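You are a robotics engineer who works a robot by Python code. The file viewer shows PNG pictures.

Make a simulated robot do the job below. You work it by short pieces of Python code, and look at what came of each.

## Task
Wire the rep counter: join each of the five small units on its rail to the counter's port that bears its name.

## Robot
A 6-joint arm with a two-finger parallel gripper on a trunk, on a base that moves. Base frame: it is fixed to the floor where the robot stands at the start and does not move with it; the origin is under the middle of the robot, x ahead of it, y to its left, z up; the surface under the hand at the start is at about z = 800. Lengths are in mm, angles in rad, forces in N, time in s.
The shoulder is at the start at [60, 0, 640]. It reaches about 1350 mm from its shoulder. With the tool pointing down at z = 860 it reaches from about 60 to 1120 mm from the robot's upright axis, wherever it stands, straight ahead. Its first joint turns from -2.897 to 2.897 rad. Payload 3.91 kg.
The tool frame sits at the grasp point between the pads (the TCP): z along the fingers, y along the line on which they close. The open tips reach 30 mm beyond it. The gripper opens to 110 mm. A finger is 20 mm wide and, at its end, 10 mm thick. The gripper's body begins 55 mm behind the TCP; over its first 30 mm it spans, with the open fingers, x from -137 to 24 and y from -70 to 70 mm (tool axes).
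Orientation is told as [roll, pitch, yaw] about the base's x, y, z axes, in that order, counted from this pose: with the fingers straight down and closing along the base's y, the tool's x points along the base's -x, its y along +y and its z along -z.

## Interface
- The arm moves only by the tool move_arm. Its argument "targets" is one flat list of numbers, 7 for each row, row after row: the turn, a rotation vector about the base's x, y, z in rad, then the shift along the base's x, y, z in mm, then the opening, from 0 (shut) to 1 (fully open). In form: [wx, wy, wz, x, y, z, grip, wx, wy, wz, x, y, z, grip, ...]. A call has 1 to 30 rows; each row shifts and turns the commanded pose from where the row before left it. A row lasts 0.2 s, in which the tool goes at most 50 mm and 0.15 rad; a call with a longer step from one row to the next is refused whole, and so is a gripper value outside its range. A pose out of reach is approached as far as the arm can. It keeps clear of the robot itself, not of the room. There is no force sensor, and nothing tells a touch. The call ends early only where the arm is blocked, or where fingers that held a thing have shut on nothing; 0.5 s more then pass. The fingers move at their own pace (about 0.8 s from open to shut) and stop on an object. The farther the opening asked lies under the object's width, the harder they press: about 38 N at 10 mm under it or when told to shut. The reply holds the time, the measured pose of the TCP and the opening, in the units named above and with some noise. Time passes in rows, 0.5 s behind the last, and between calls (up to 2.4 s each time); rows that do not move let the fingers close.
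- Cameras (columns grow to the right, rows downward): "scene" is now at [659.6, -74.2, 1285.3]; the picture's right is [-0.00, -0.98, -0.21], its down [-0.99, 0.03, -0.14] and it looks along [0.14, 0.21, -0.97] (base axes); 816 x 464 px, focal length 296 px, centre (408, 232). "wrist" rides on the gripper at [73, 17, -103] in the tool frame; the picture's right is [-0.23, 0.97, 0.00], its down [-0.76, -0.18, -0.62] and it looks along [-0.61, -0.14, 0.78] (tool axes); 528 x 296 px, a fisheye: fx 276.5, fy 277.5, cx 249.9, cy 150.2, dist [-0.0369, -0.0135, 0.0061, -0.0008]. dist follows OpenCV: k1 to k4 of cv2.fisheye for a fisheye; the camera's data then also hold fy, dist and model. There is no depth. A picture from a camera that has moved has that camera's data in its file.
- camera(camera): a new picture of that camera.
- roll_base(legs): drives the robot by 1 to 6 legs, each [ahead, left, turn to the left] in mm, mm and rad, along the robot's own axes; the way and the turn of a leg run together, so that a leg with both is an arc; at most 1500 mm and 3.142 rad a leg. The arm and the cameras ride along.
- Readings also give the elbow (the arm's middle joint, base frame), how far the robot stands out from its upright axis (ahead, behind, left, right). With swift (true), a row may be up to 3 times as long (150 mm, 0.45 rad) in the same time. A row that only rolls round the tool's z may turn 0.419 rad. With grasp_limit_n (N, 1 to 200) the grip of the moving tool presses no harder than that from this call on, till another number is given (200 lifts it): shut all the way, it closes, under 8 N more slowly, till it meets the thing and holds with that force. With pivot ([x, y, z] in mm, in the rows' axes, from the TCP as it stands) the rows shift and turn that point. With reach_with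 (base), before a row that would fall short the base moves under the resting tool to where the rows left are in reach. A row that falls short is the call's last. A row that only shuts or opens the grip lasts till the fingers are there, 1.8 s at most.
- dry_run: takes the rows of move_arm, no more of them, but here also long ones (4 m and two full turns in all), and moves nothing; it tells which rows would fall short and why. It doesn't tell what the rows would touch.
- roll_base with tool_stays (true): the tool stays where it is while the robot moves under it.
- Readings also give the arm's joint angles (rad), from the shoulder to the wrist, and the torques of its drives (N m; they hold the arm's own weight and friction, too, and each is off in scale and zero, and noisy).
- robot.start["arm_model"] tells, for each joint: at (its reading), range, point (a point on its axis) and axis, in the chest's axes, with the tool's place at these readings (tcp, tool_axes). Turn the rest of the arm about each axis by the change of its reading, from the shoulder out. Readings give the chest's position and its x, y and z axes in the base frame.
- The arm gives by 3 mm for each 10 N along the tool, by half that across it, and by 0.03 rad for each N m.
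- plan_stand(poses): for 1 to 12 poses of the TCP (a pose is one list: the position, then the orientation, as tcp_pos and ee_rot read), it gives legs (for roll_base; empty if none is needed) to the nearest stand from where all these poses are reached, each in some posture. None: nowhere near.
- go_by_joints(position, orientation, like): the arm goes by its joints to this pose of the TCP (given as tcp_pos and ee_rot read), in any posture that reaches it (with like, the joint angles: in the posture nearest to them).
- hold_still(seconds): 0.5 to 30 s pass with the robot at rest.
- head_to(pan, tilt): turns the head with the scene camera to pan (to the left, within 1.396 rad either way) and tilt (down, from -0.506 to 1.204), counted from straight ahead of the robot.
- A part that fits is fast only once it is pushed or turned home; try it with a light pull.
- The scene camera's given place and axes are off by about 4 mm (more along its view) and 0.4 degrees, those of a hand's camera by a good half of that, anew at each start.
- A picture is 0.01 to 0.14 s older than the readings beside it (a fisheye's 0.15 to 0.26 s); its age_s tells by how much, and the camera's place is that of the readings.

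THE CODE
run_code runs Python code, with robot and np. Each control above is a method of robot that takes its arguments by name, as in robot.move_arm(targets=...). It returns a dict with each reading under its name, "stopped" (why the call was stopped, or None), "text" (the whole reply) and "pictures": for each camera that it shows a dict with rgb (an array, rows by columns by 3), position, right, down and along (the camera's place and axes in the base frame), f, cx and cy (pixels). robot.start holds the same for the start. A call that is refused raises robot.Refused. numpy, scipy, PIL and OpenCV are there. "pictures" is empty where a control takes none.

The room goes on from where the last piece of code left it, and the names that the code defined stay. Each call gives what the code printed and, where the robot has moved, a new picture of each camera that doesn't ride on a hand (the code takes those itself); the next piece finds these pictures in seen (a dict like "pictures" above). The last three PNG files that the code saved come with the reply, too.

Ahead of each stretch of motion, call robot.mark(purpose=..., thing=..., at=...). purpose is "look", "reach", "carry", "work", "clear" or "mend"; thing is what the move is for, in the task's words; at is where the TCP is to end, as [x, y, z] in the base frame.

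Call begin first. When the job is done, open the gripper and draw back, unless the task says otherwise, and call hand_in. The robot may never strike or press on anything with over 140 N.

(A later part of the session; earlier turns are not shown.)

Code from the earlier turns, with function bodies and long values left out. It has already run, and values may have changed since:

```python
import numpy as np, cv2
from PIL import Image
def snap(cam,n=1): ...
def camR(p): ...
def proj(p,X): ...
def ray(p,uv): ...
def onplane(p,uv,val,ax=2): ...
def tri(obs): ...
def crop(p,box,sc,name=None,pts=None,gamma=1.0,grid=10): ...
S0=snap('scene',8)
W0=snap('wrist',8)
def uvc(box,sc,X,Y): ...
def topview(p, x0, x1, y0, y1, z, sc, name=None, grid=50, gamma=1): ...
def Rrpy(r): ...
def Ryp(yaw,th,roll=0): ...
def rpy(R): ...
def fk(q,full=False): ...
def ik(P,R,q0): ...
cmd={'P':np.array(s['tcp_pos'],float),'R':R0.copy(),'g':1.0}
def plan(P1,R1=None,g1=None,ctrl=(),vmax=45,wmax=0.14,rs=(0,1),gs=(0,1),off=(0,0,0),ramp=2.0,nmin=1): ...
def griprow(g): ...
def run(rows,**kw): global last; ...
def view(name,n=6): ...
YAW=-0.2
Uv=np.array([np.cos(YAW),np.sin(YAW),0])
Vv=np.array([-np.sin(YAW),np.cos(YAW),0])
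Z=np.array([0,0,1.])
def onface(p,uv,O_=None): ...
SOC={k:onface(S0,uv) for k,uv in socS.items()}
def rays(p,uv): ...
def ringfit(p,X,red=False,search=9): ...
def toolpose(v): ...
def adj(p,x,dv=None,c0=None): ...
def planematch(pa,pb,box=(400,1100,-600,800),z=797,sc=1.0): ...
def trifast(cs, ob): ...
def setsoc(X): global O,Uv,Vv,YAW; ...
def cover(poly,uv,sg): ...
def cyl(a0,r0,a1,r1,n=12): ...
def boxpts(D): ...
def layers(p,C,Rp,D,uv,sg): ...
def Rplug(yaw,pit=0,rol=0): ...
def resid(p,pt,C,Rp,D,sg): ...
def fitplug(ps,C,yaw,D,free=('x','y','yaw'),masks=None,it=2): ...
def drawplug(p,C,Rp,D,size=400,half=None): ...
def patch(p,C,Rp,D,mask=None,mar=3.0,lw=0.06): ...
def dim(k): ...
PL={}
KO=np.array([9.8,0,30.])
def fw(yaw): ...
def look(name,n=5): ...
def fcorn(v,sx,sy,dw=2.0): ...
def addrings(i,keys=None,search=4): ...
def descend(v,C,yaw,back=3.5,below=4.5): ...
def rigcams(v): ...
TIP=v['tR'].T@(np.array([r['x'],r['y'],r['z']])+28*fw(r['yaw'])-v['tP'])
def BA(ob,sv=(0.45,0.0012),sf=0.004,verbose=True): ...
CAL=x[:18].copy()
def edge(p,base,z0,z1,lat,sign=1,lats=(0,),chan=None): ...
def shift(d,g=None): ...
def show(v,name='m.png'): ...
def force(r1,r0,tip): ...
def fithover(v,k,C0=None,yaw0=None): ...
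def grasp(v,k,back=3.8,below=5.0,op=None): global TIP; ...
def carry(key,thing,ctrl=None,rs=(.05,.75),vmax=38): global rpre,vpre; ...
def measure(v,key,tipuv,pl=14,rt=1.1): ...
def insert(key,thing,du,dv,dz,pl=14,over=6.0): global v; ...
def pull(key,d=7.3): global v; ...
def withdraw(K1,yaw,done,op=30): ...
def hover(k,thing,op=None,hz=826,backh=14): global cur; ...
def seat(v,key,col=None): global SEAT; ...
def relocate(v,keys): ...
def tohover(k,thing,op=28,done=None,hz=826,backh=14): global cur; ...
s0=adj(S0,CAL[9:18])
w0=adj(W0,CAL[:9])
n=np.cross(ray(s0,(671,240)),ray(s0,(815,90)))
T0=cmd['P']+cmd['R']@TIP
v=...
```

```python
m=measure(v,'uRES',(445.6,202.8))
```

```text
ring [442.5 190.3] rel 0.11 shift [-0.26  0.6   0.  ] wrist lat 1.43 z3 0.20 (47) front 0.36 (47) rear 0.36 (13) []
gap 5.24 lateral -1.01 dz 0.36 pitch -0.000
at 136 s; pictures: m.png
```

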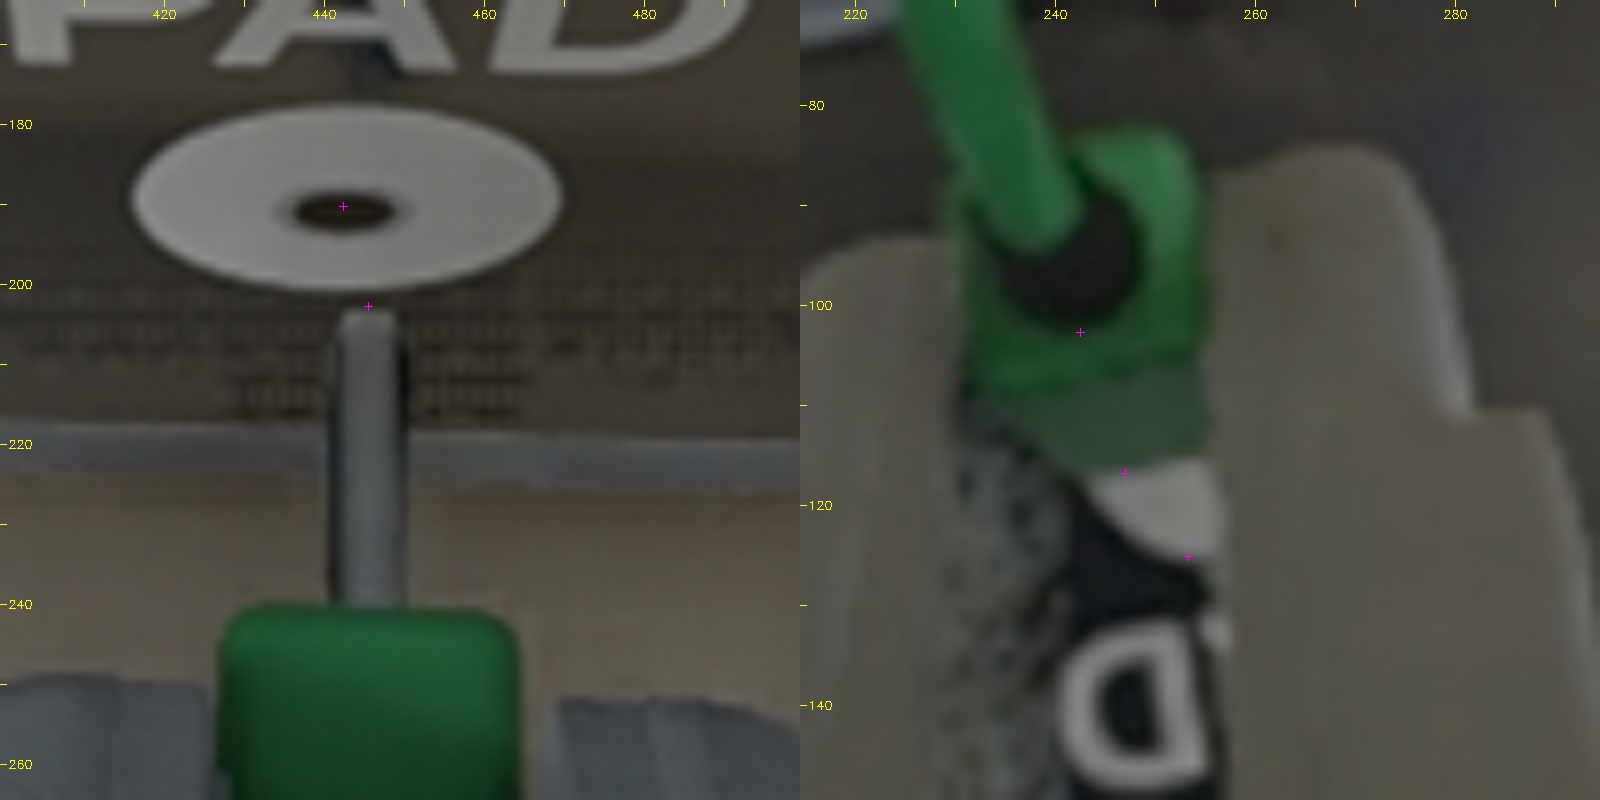

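```python
if insert('uRES','green lead, right plug into RESET PAD socket',-5.25,-1.0,0.35) and 27.4<SEAT<28.5: pull('uRES',7.4)
```

```text
4 rows t 136.8 stopped None tcp [ 748.1 -289.8  865.7] err [-1.4 -1.1 -0.7] rerr [ 0.004  0.007 -0.006] grip 10.7 
   q [0.445, 0.077, 0.0, 1.99, 0.613, 0.307, -0.749] tau [-0.03, -32.49, -0.29, -24.94, 0.28, -1.88, 0.33]
entry force [ 0.  -1.7  3.8]
5 rows t 137.8 stopped None tcp [ 757.8 -290.3  866.5] err [-5.9  1.3  0.1] rerr [ 0.006  0.012 -0.003] grip 10.7 
   q [0.442, 0.096, 0.0, 1.967, 0.586, 0.316, -0.721] tau [-3.01, -29.35, -0.27, -30.36, 0.99, -3.66, 0.18]
s_uRES cam in read tool [  72.59   17.09 -101.92] in cmd tool [  75.15   17.54 -107.37]
 tool-cmd [-5.05  0.5  -0.72] [ 0.0044  0.0126 -0.0056] head [0.072, 0.541] [-60.01   6.71 -40.71] out 790.0
moved u,v,z [19.52 -0.25 -1.97] cmd [25.25  1.   -0.35]
ring cc 0.81 at [445.5 243.8]  rear of body to ring: 27.76
force [16.4 -0.6  3.6]
3 rows t 138.8 stopped None tcp [ 757.5 -290.1  866. ] err [ 1.1  0.  -0.4] rerr [ 0.001  0.003 -0.009] grip 10.7 
   q [0.442, 0.091, 0.0, 1.976, 0.613, 0.302, -0.745] tau [-1.26, -33.57, -0.2, -21.27, 0.18, -0.81, 0.25]
t_uRES cam in read tool [  72.98   16.43 -102.64] in cmd tool [  72.18   17.81 -101.67]
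 tool-cmd [ 1.14 -0.86 -0.99] [ 0.0024  0.0021 -0.0084] head [0.072, 0.541] [-60.38   7.15 -39.94] out 789.0
moved u,v,z [18.46 -0.33 -2.24] cmd [17.85  1.   -0.35]
ring cc 0.83 at [445.2 243.9]  rear of body to ring: 27.72
force [-5.2  0.5  2.7]
at 139 s; pictures: scene, m.png, t.png
```

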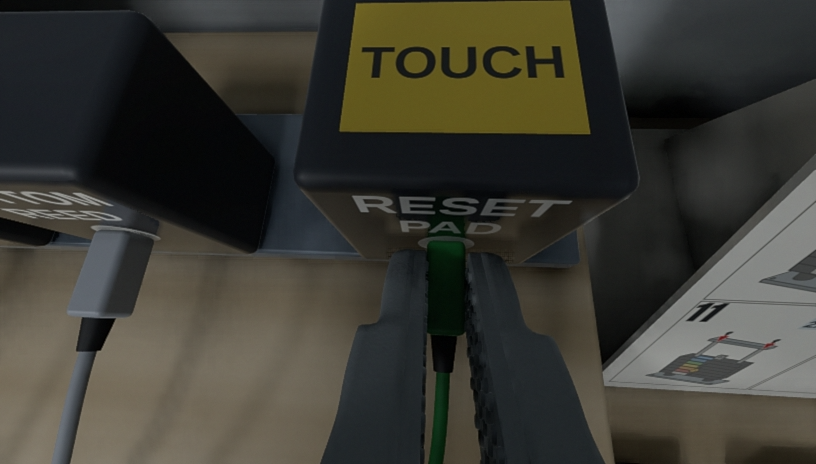

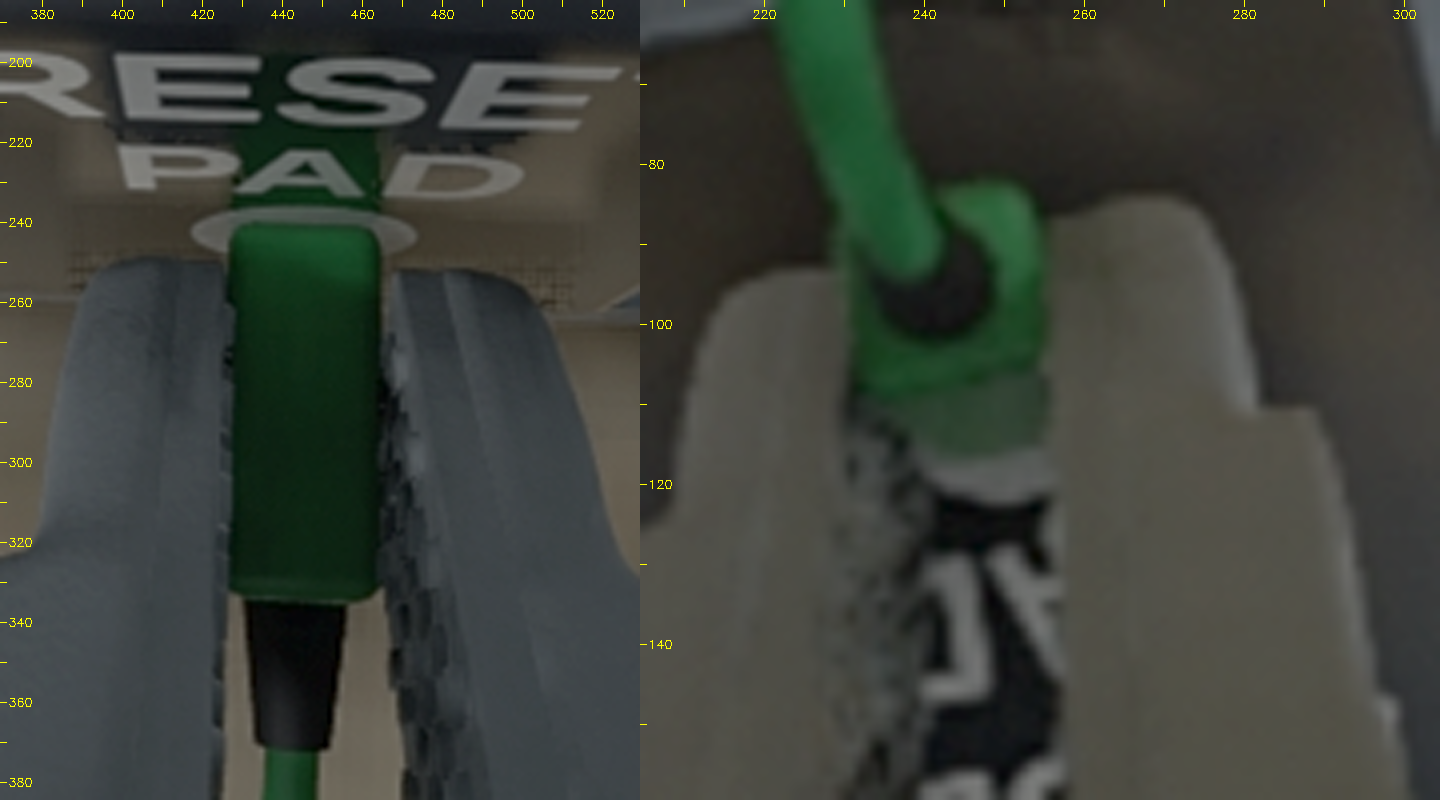

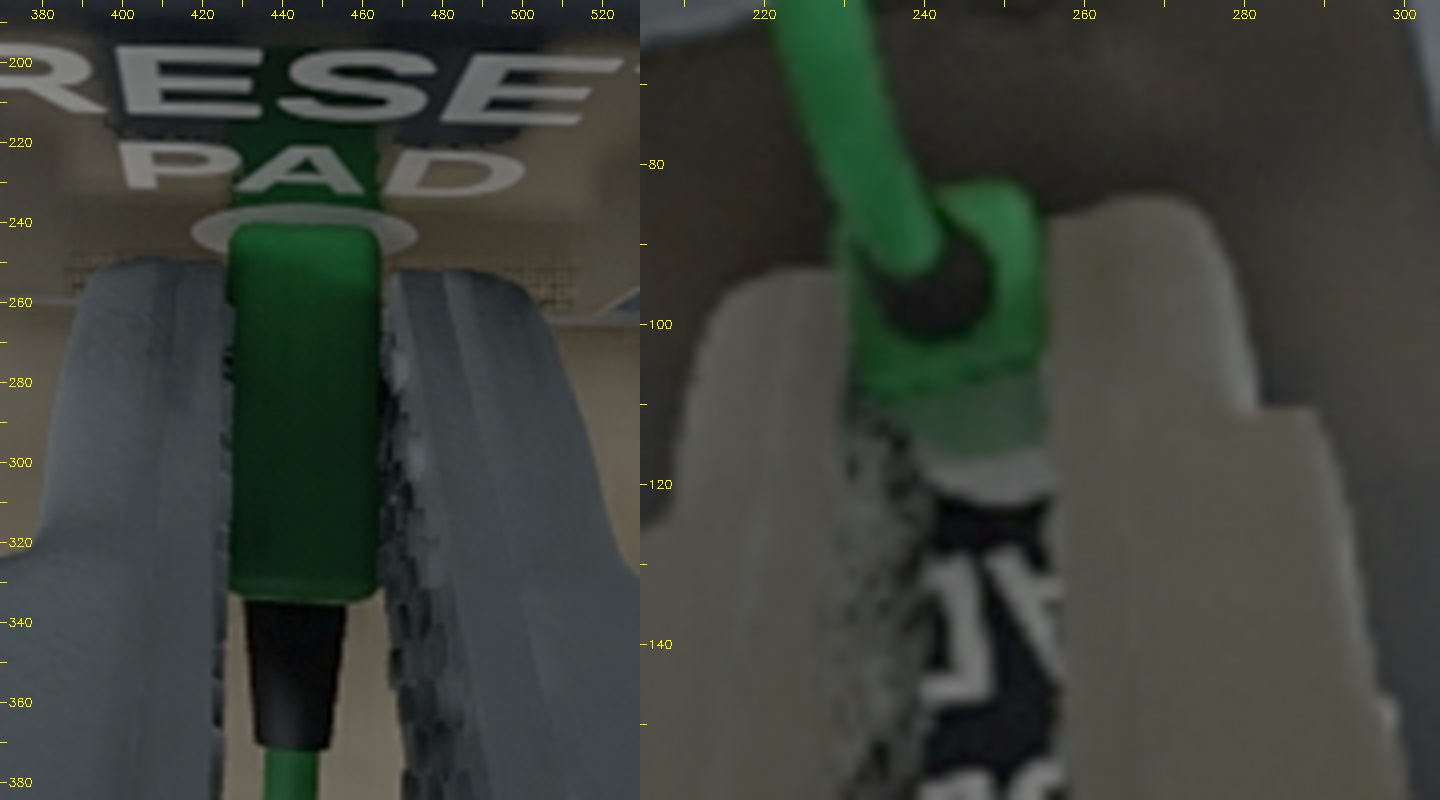

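```python
K1=np.array([705,30,1070.]); R1=Ryp(YAW,np.radians(42))
robot.mark(purpose='clear',thing='green lead, right plug',at=list(K1-R1@KO))
K0=cmd['P']+cmd['R']@KO
run(griprow(30/110)+plan(K1,R1,1.0,ctrl=[K0-85*Uv+110*Z],off=KO,rs=(.15,1),gs=(.25,.8),ramp=2.5)+shift([0,0,0]))
v=look('final',8)
crop(v['cs'],(0,0,816,464),2,'a.png',grid=0,gamma=.8)
ims=[]
for k in SOC:
    D=dim('red' if 'BAT' in k else 'x'); C=SOC[k]-14*Uv
    ims.append(drawplug(v['cs'],C,Rplug(YAW),D,320))
Image.fromarray(np.vstack([np.hstack(ims[:5]),np.hstack(ims[5:])])).save('b.png')
Image.fromarray(cv2.resize(v['cp']['rgb'],(1056,592))[::-1,::-1]).save('c.png')
```

```text
14 rows t 142.2 stopped None tcp [ 692.1   34.1 1099.4] err [-0.4  1.5  0.5] rerr [-0.004 -0.001 -0.007] grip 109.8 
   q [-0.124, -0.161, 0.0, 1.778, -0.304, 0.84, 0.456] tau [-1.65, -18.41, -0.18, -23.08, -0.43, -1.07, 0.25]
final cam in read tool [  72.42   16.7  -101.81] in cmd tool [  72.7    19.12 -102.39]
 tool-cmd [ 0.59  0.49 -0.14] [-0.0066 -0.0015 -0.0077] head [0.072, 0.541] [-59.86   6.19 -40.13] out 732.0
at 142 s; pictures: scene, a.png, b.png, c.png
```

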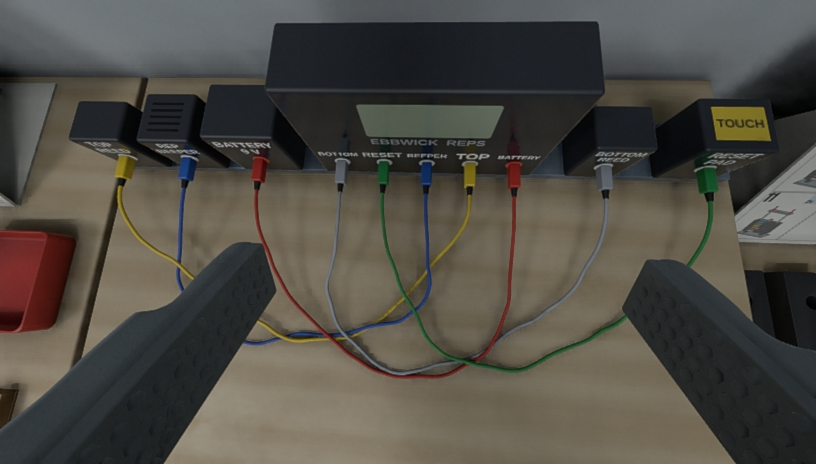

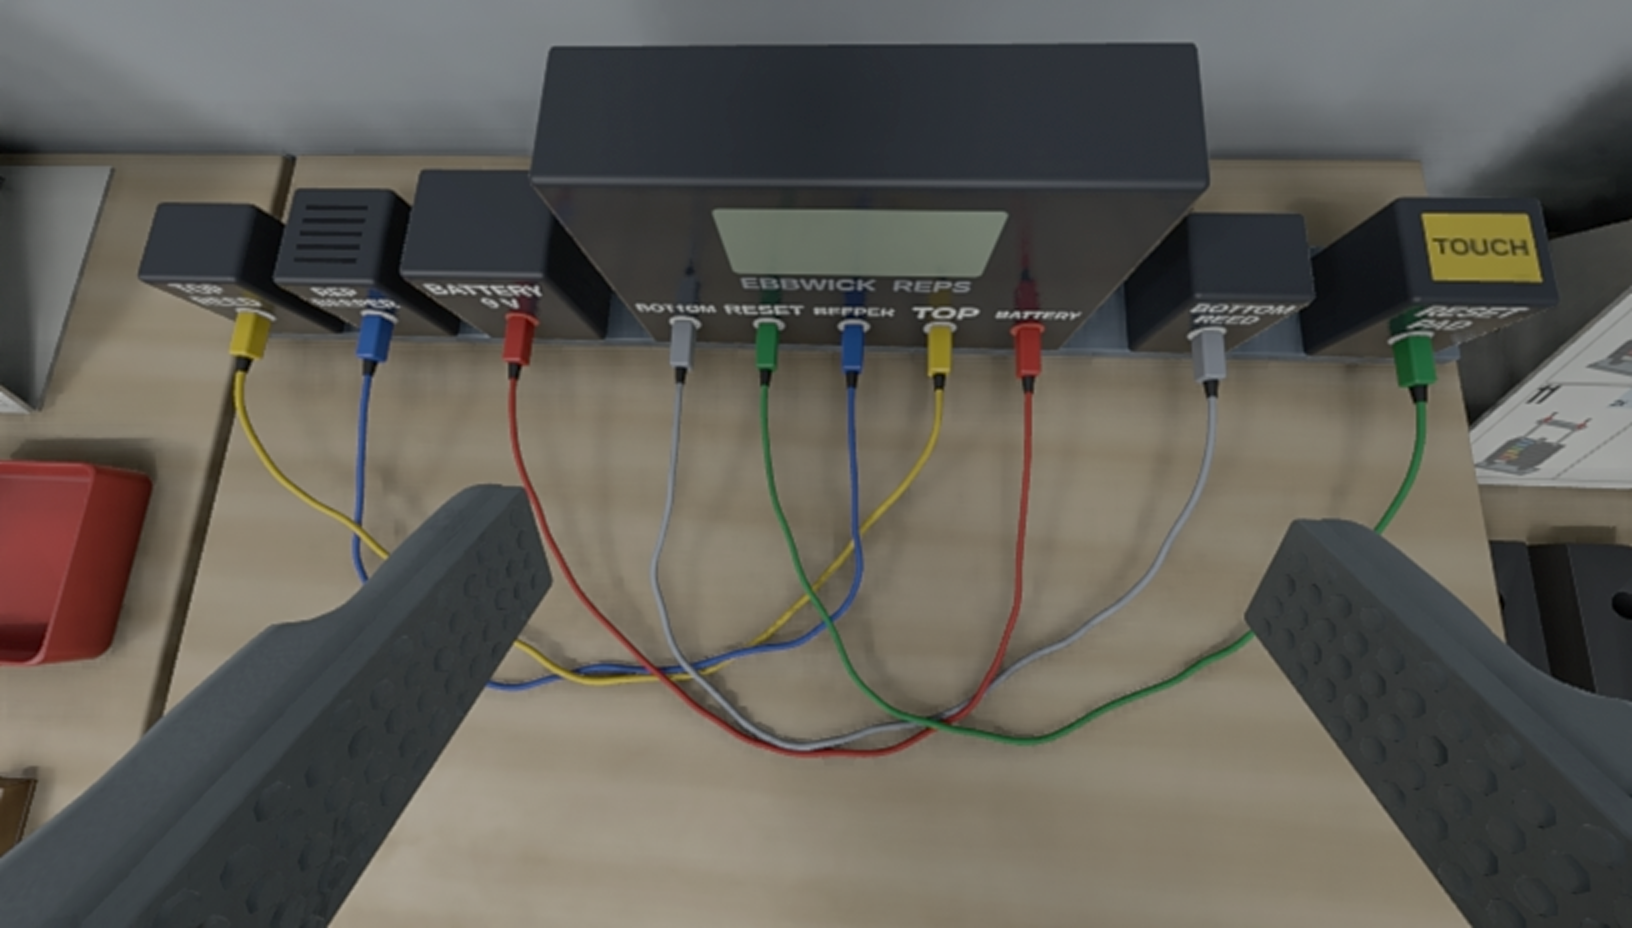

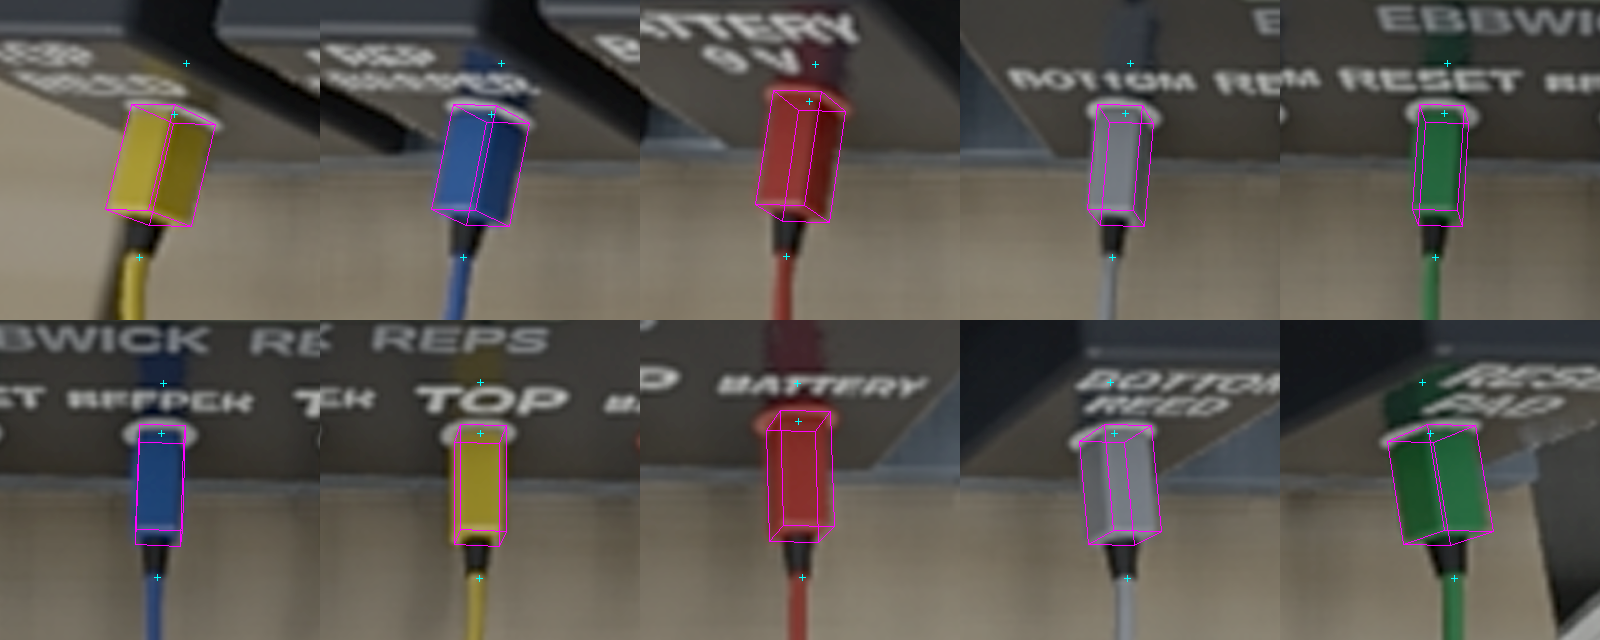

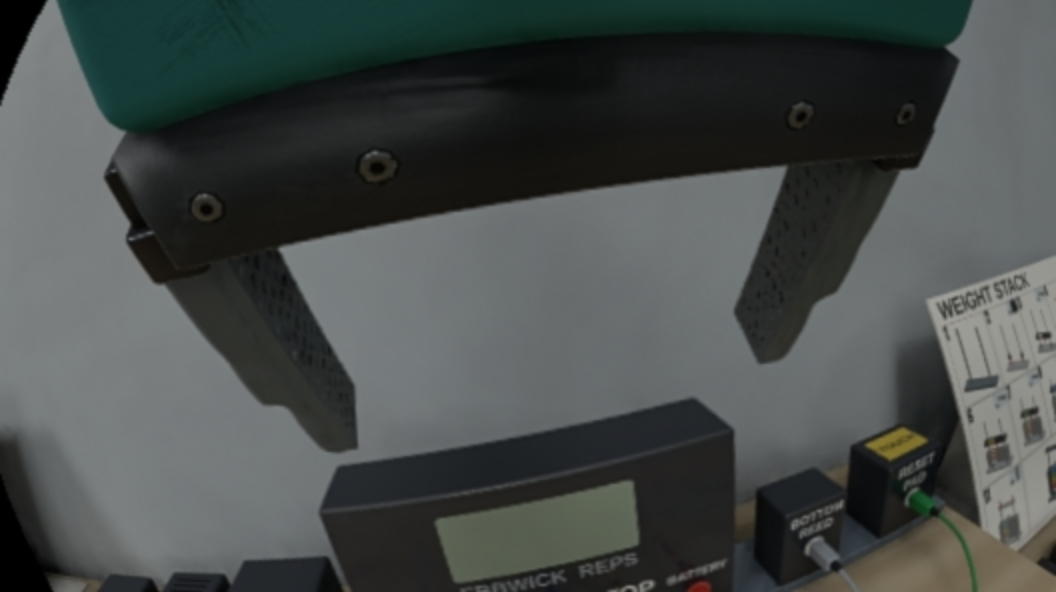

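Request:
hand_in()

```text
Handed in.
```

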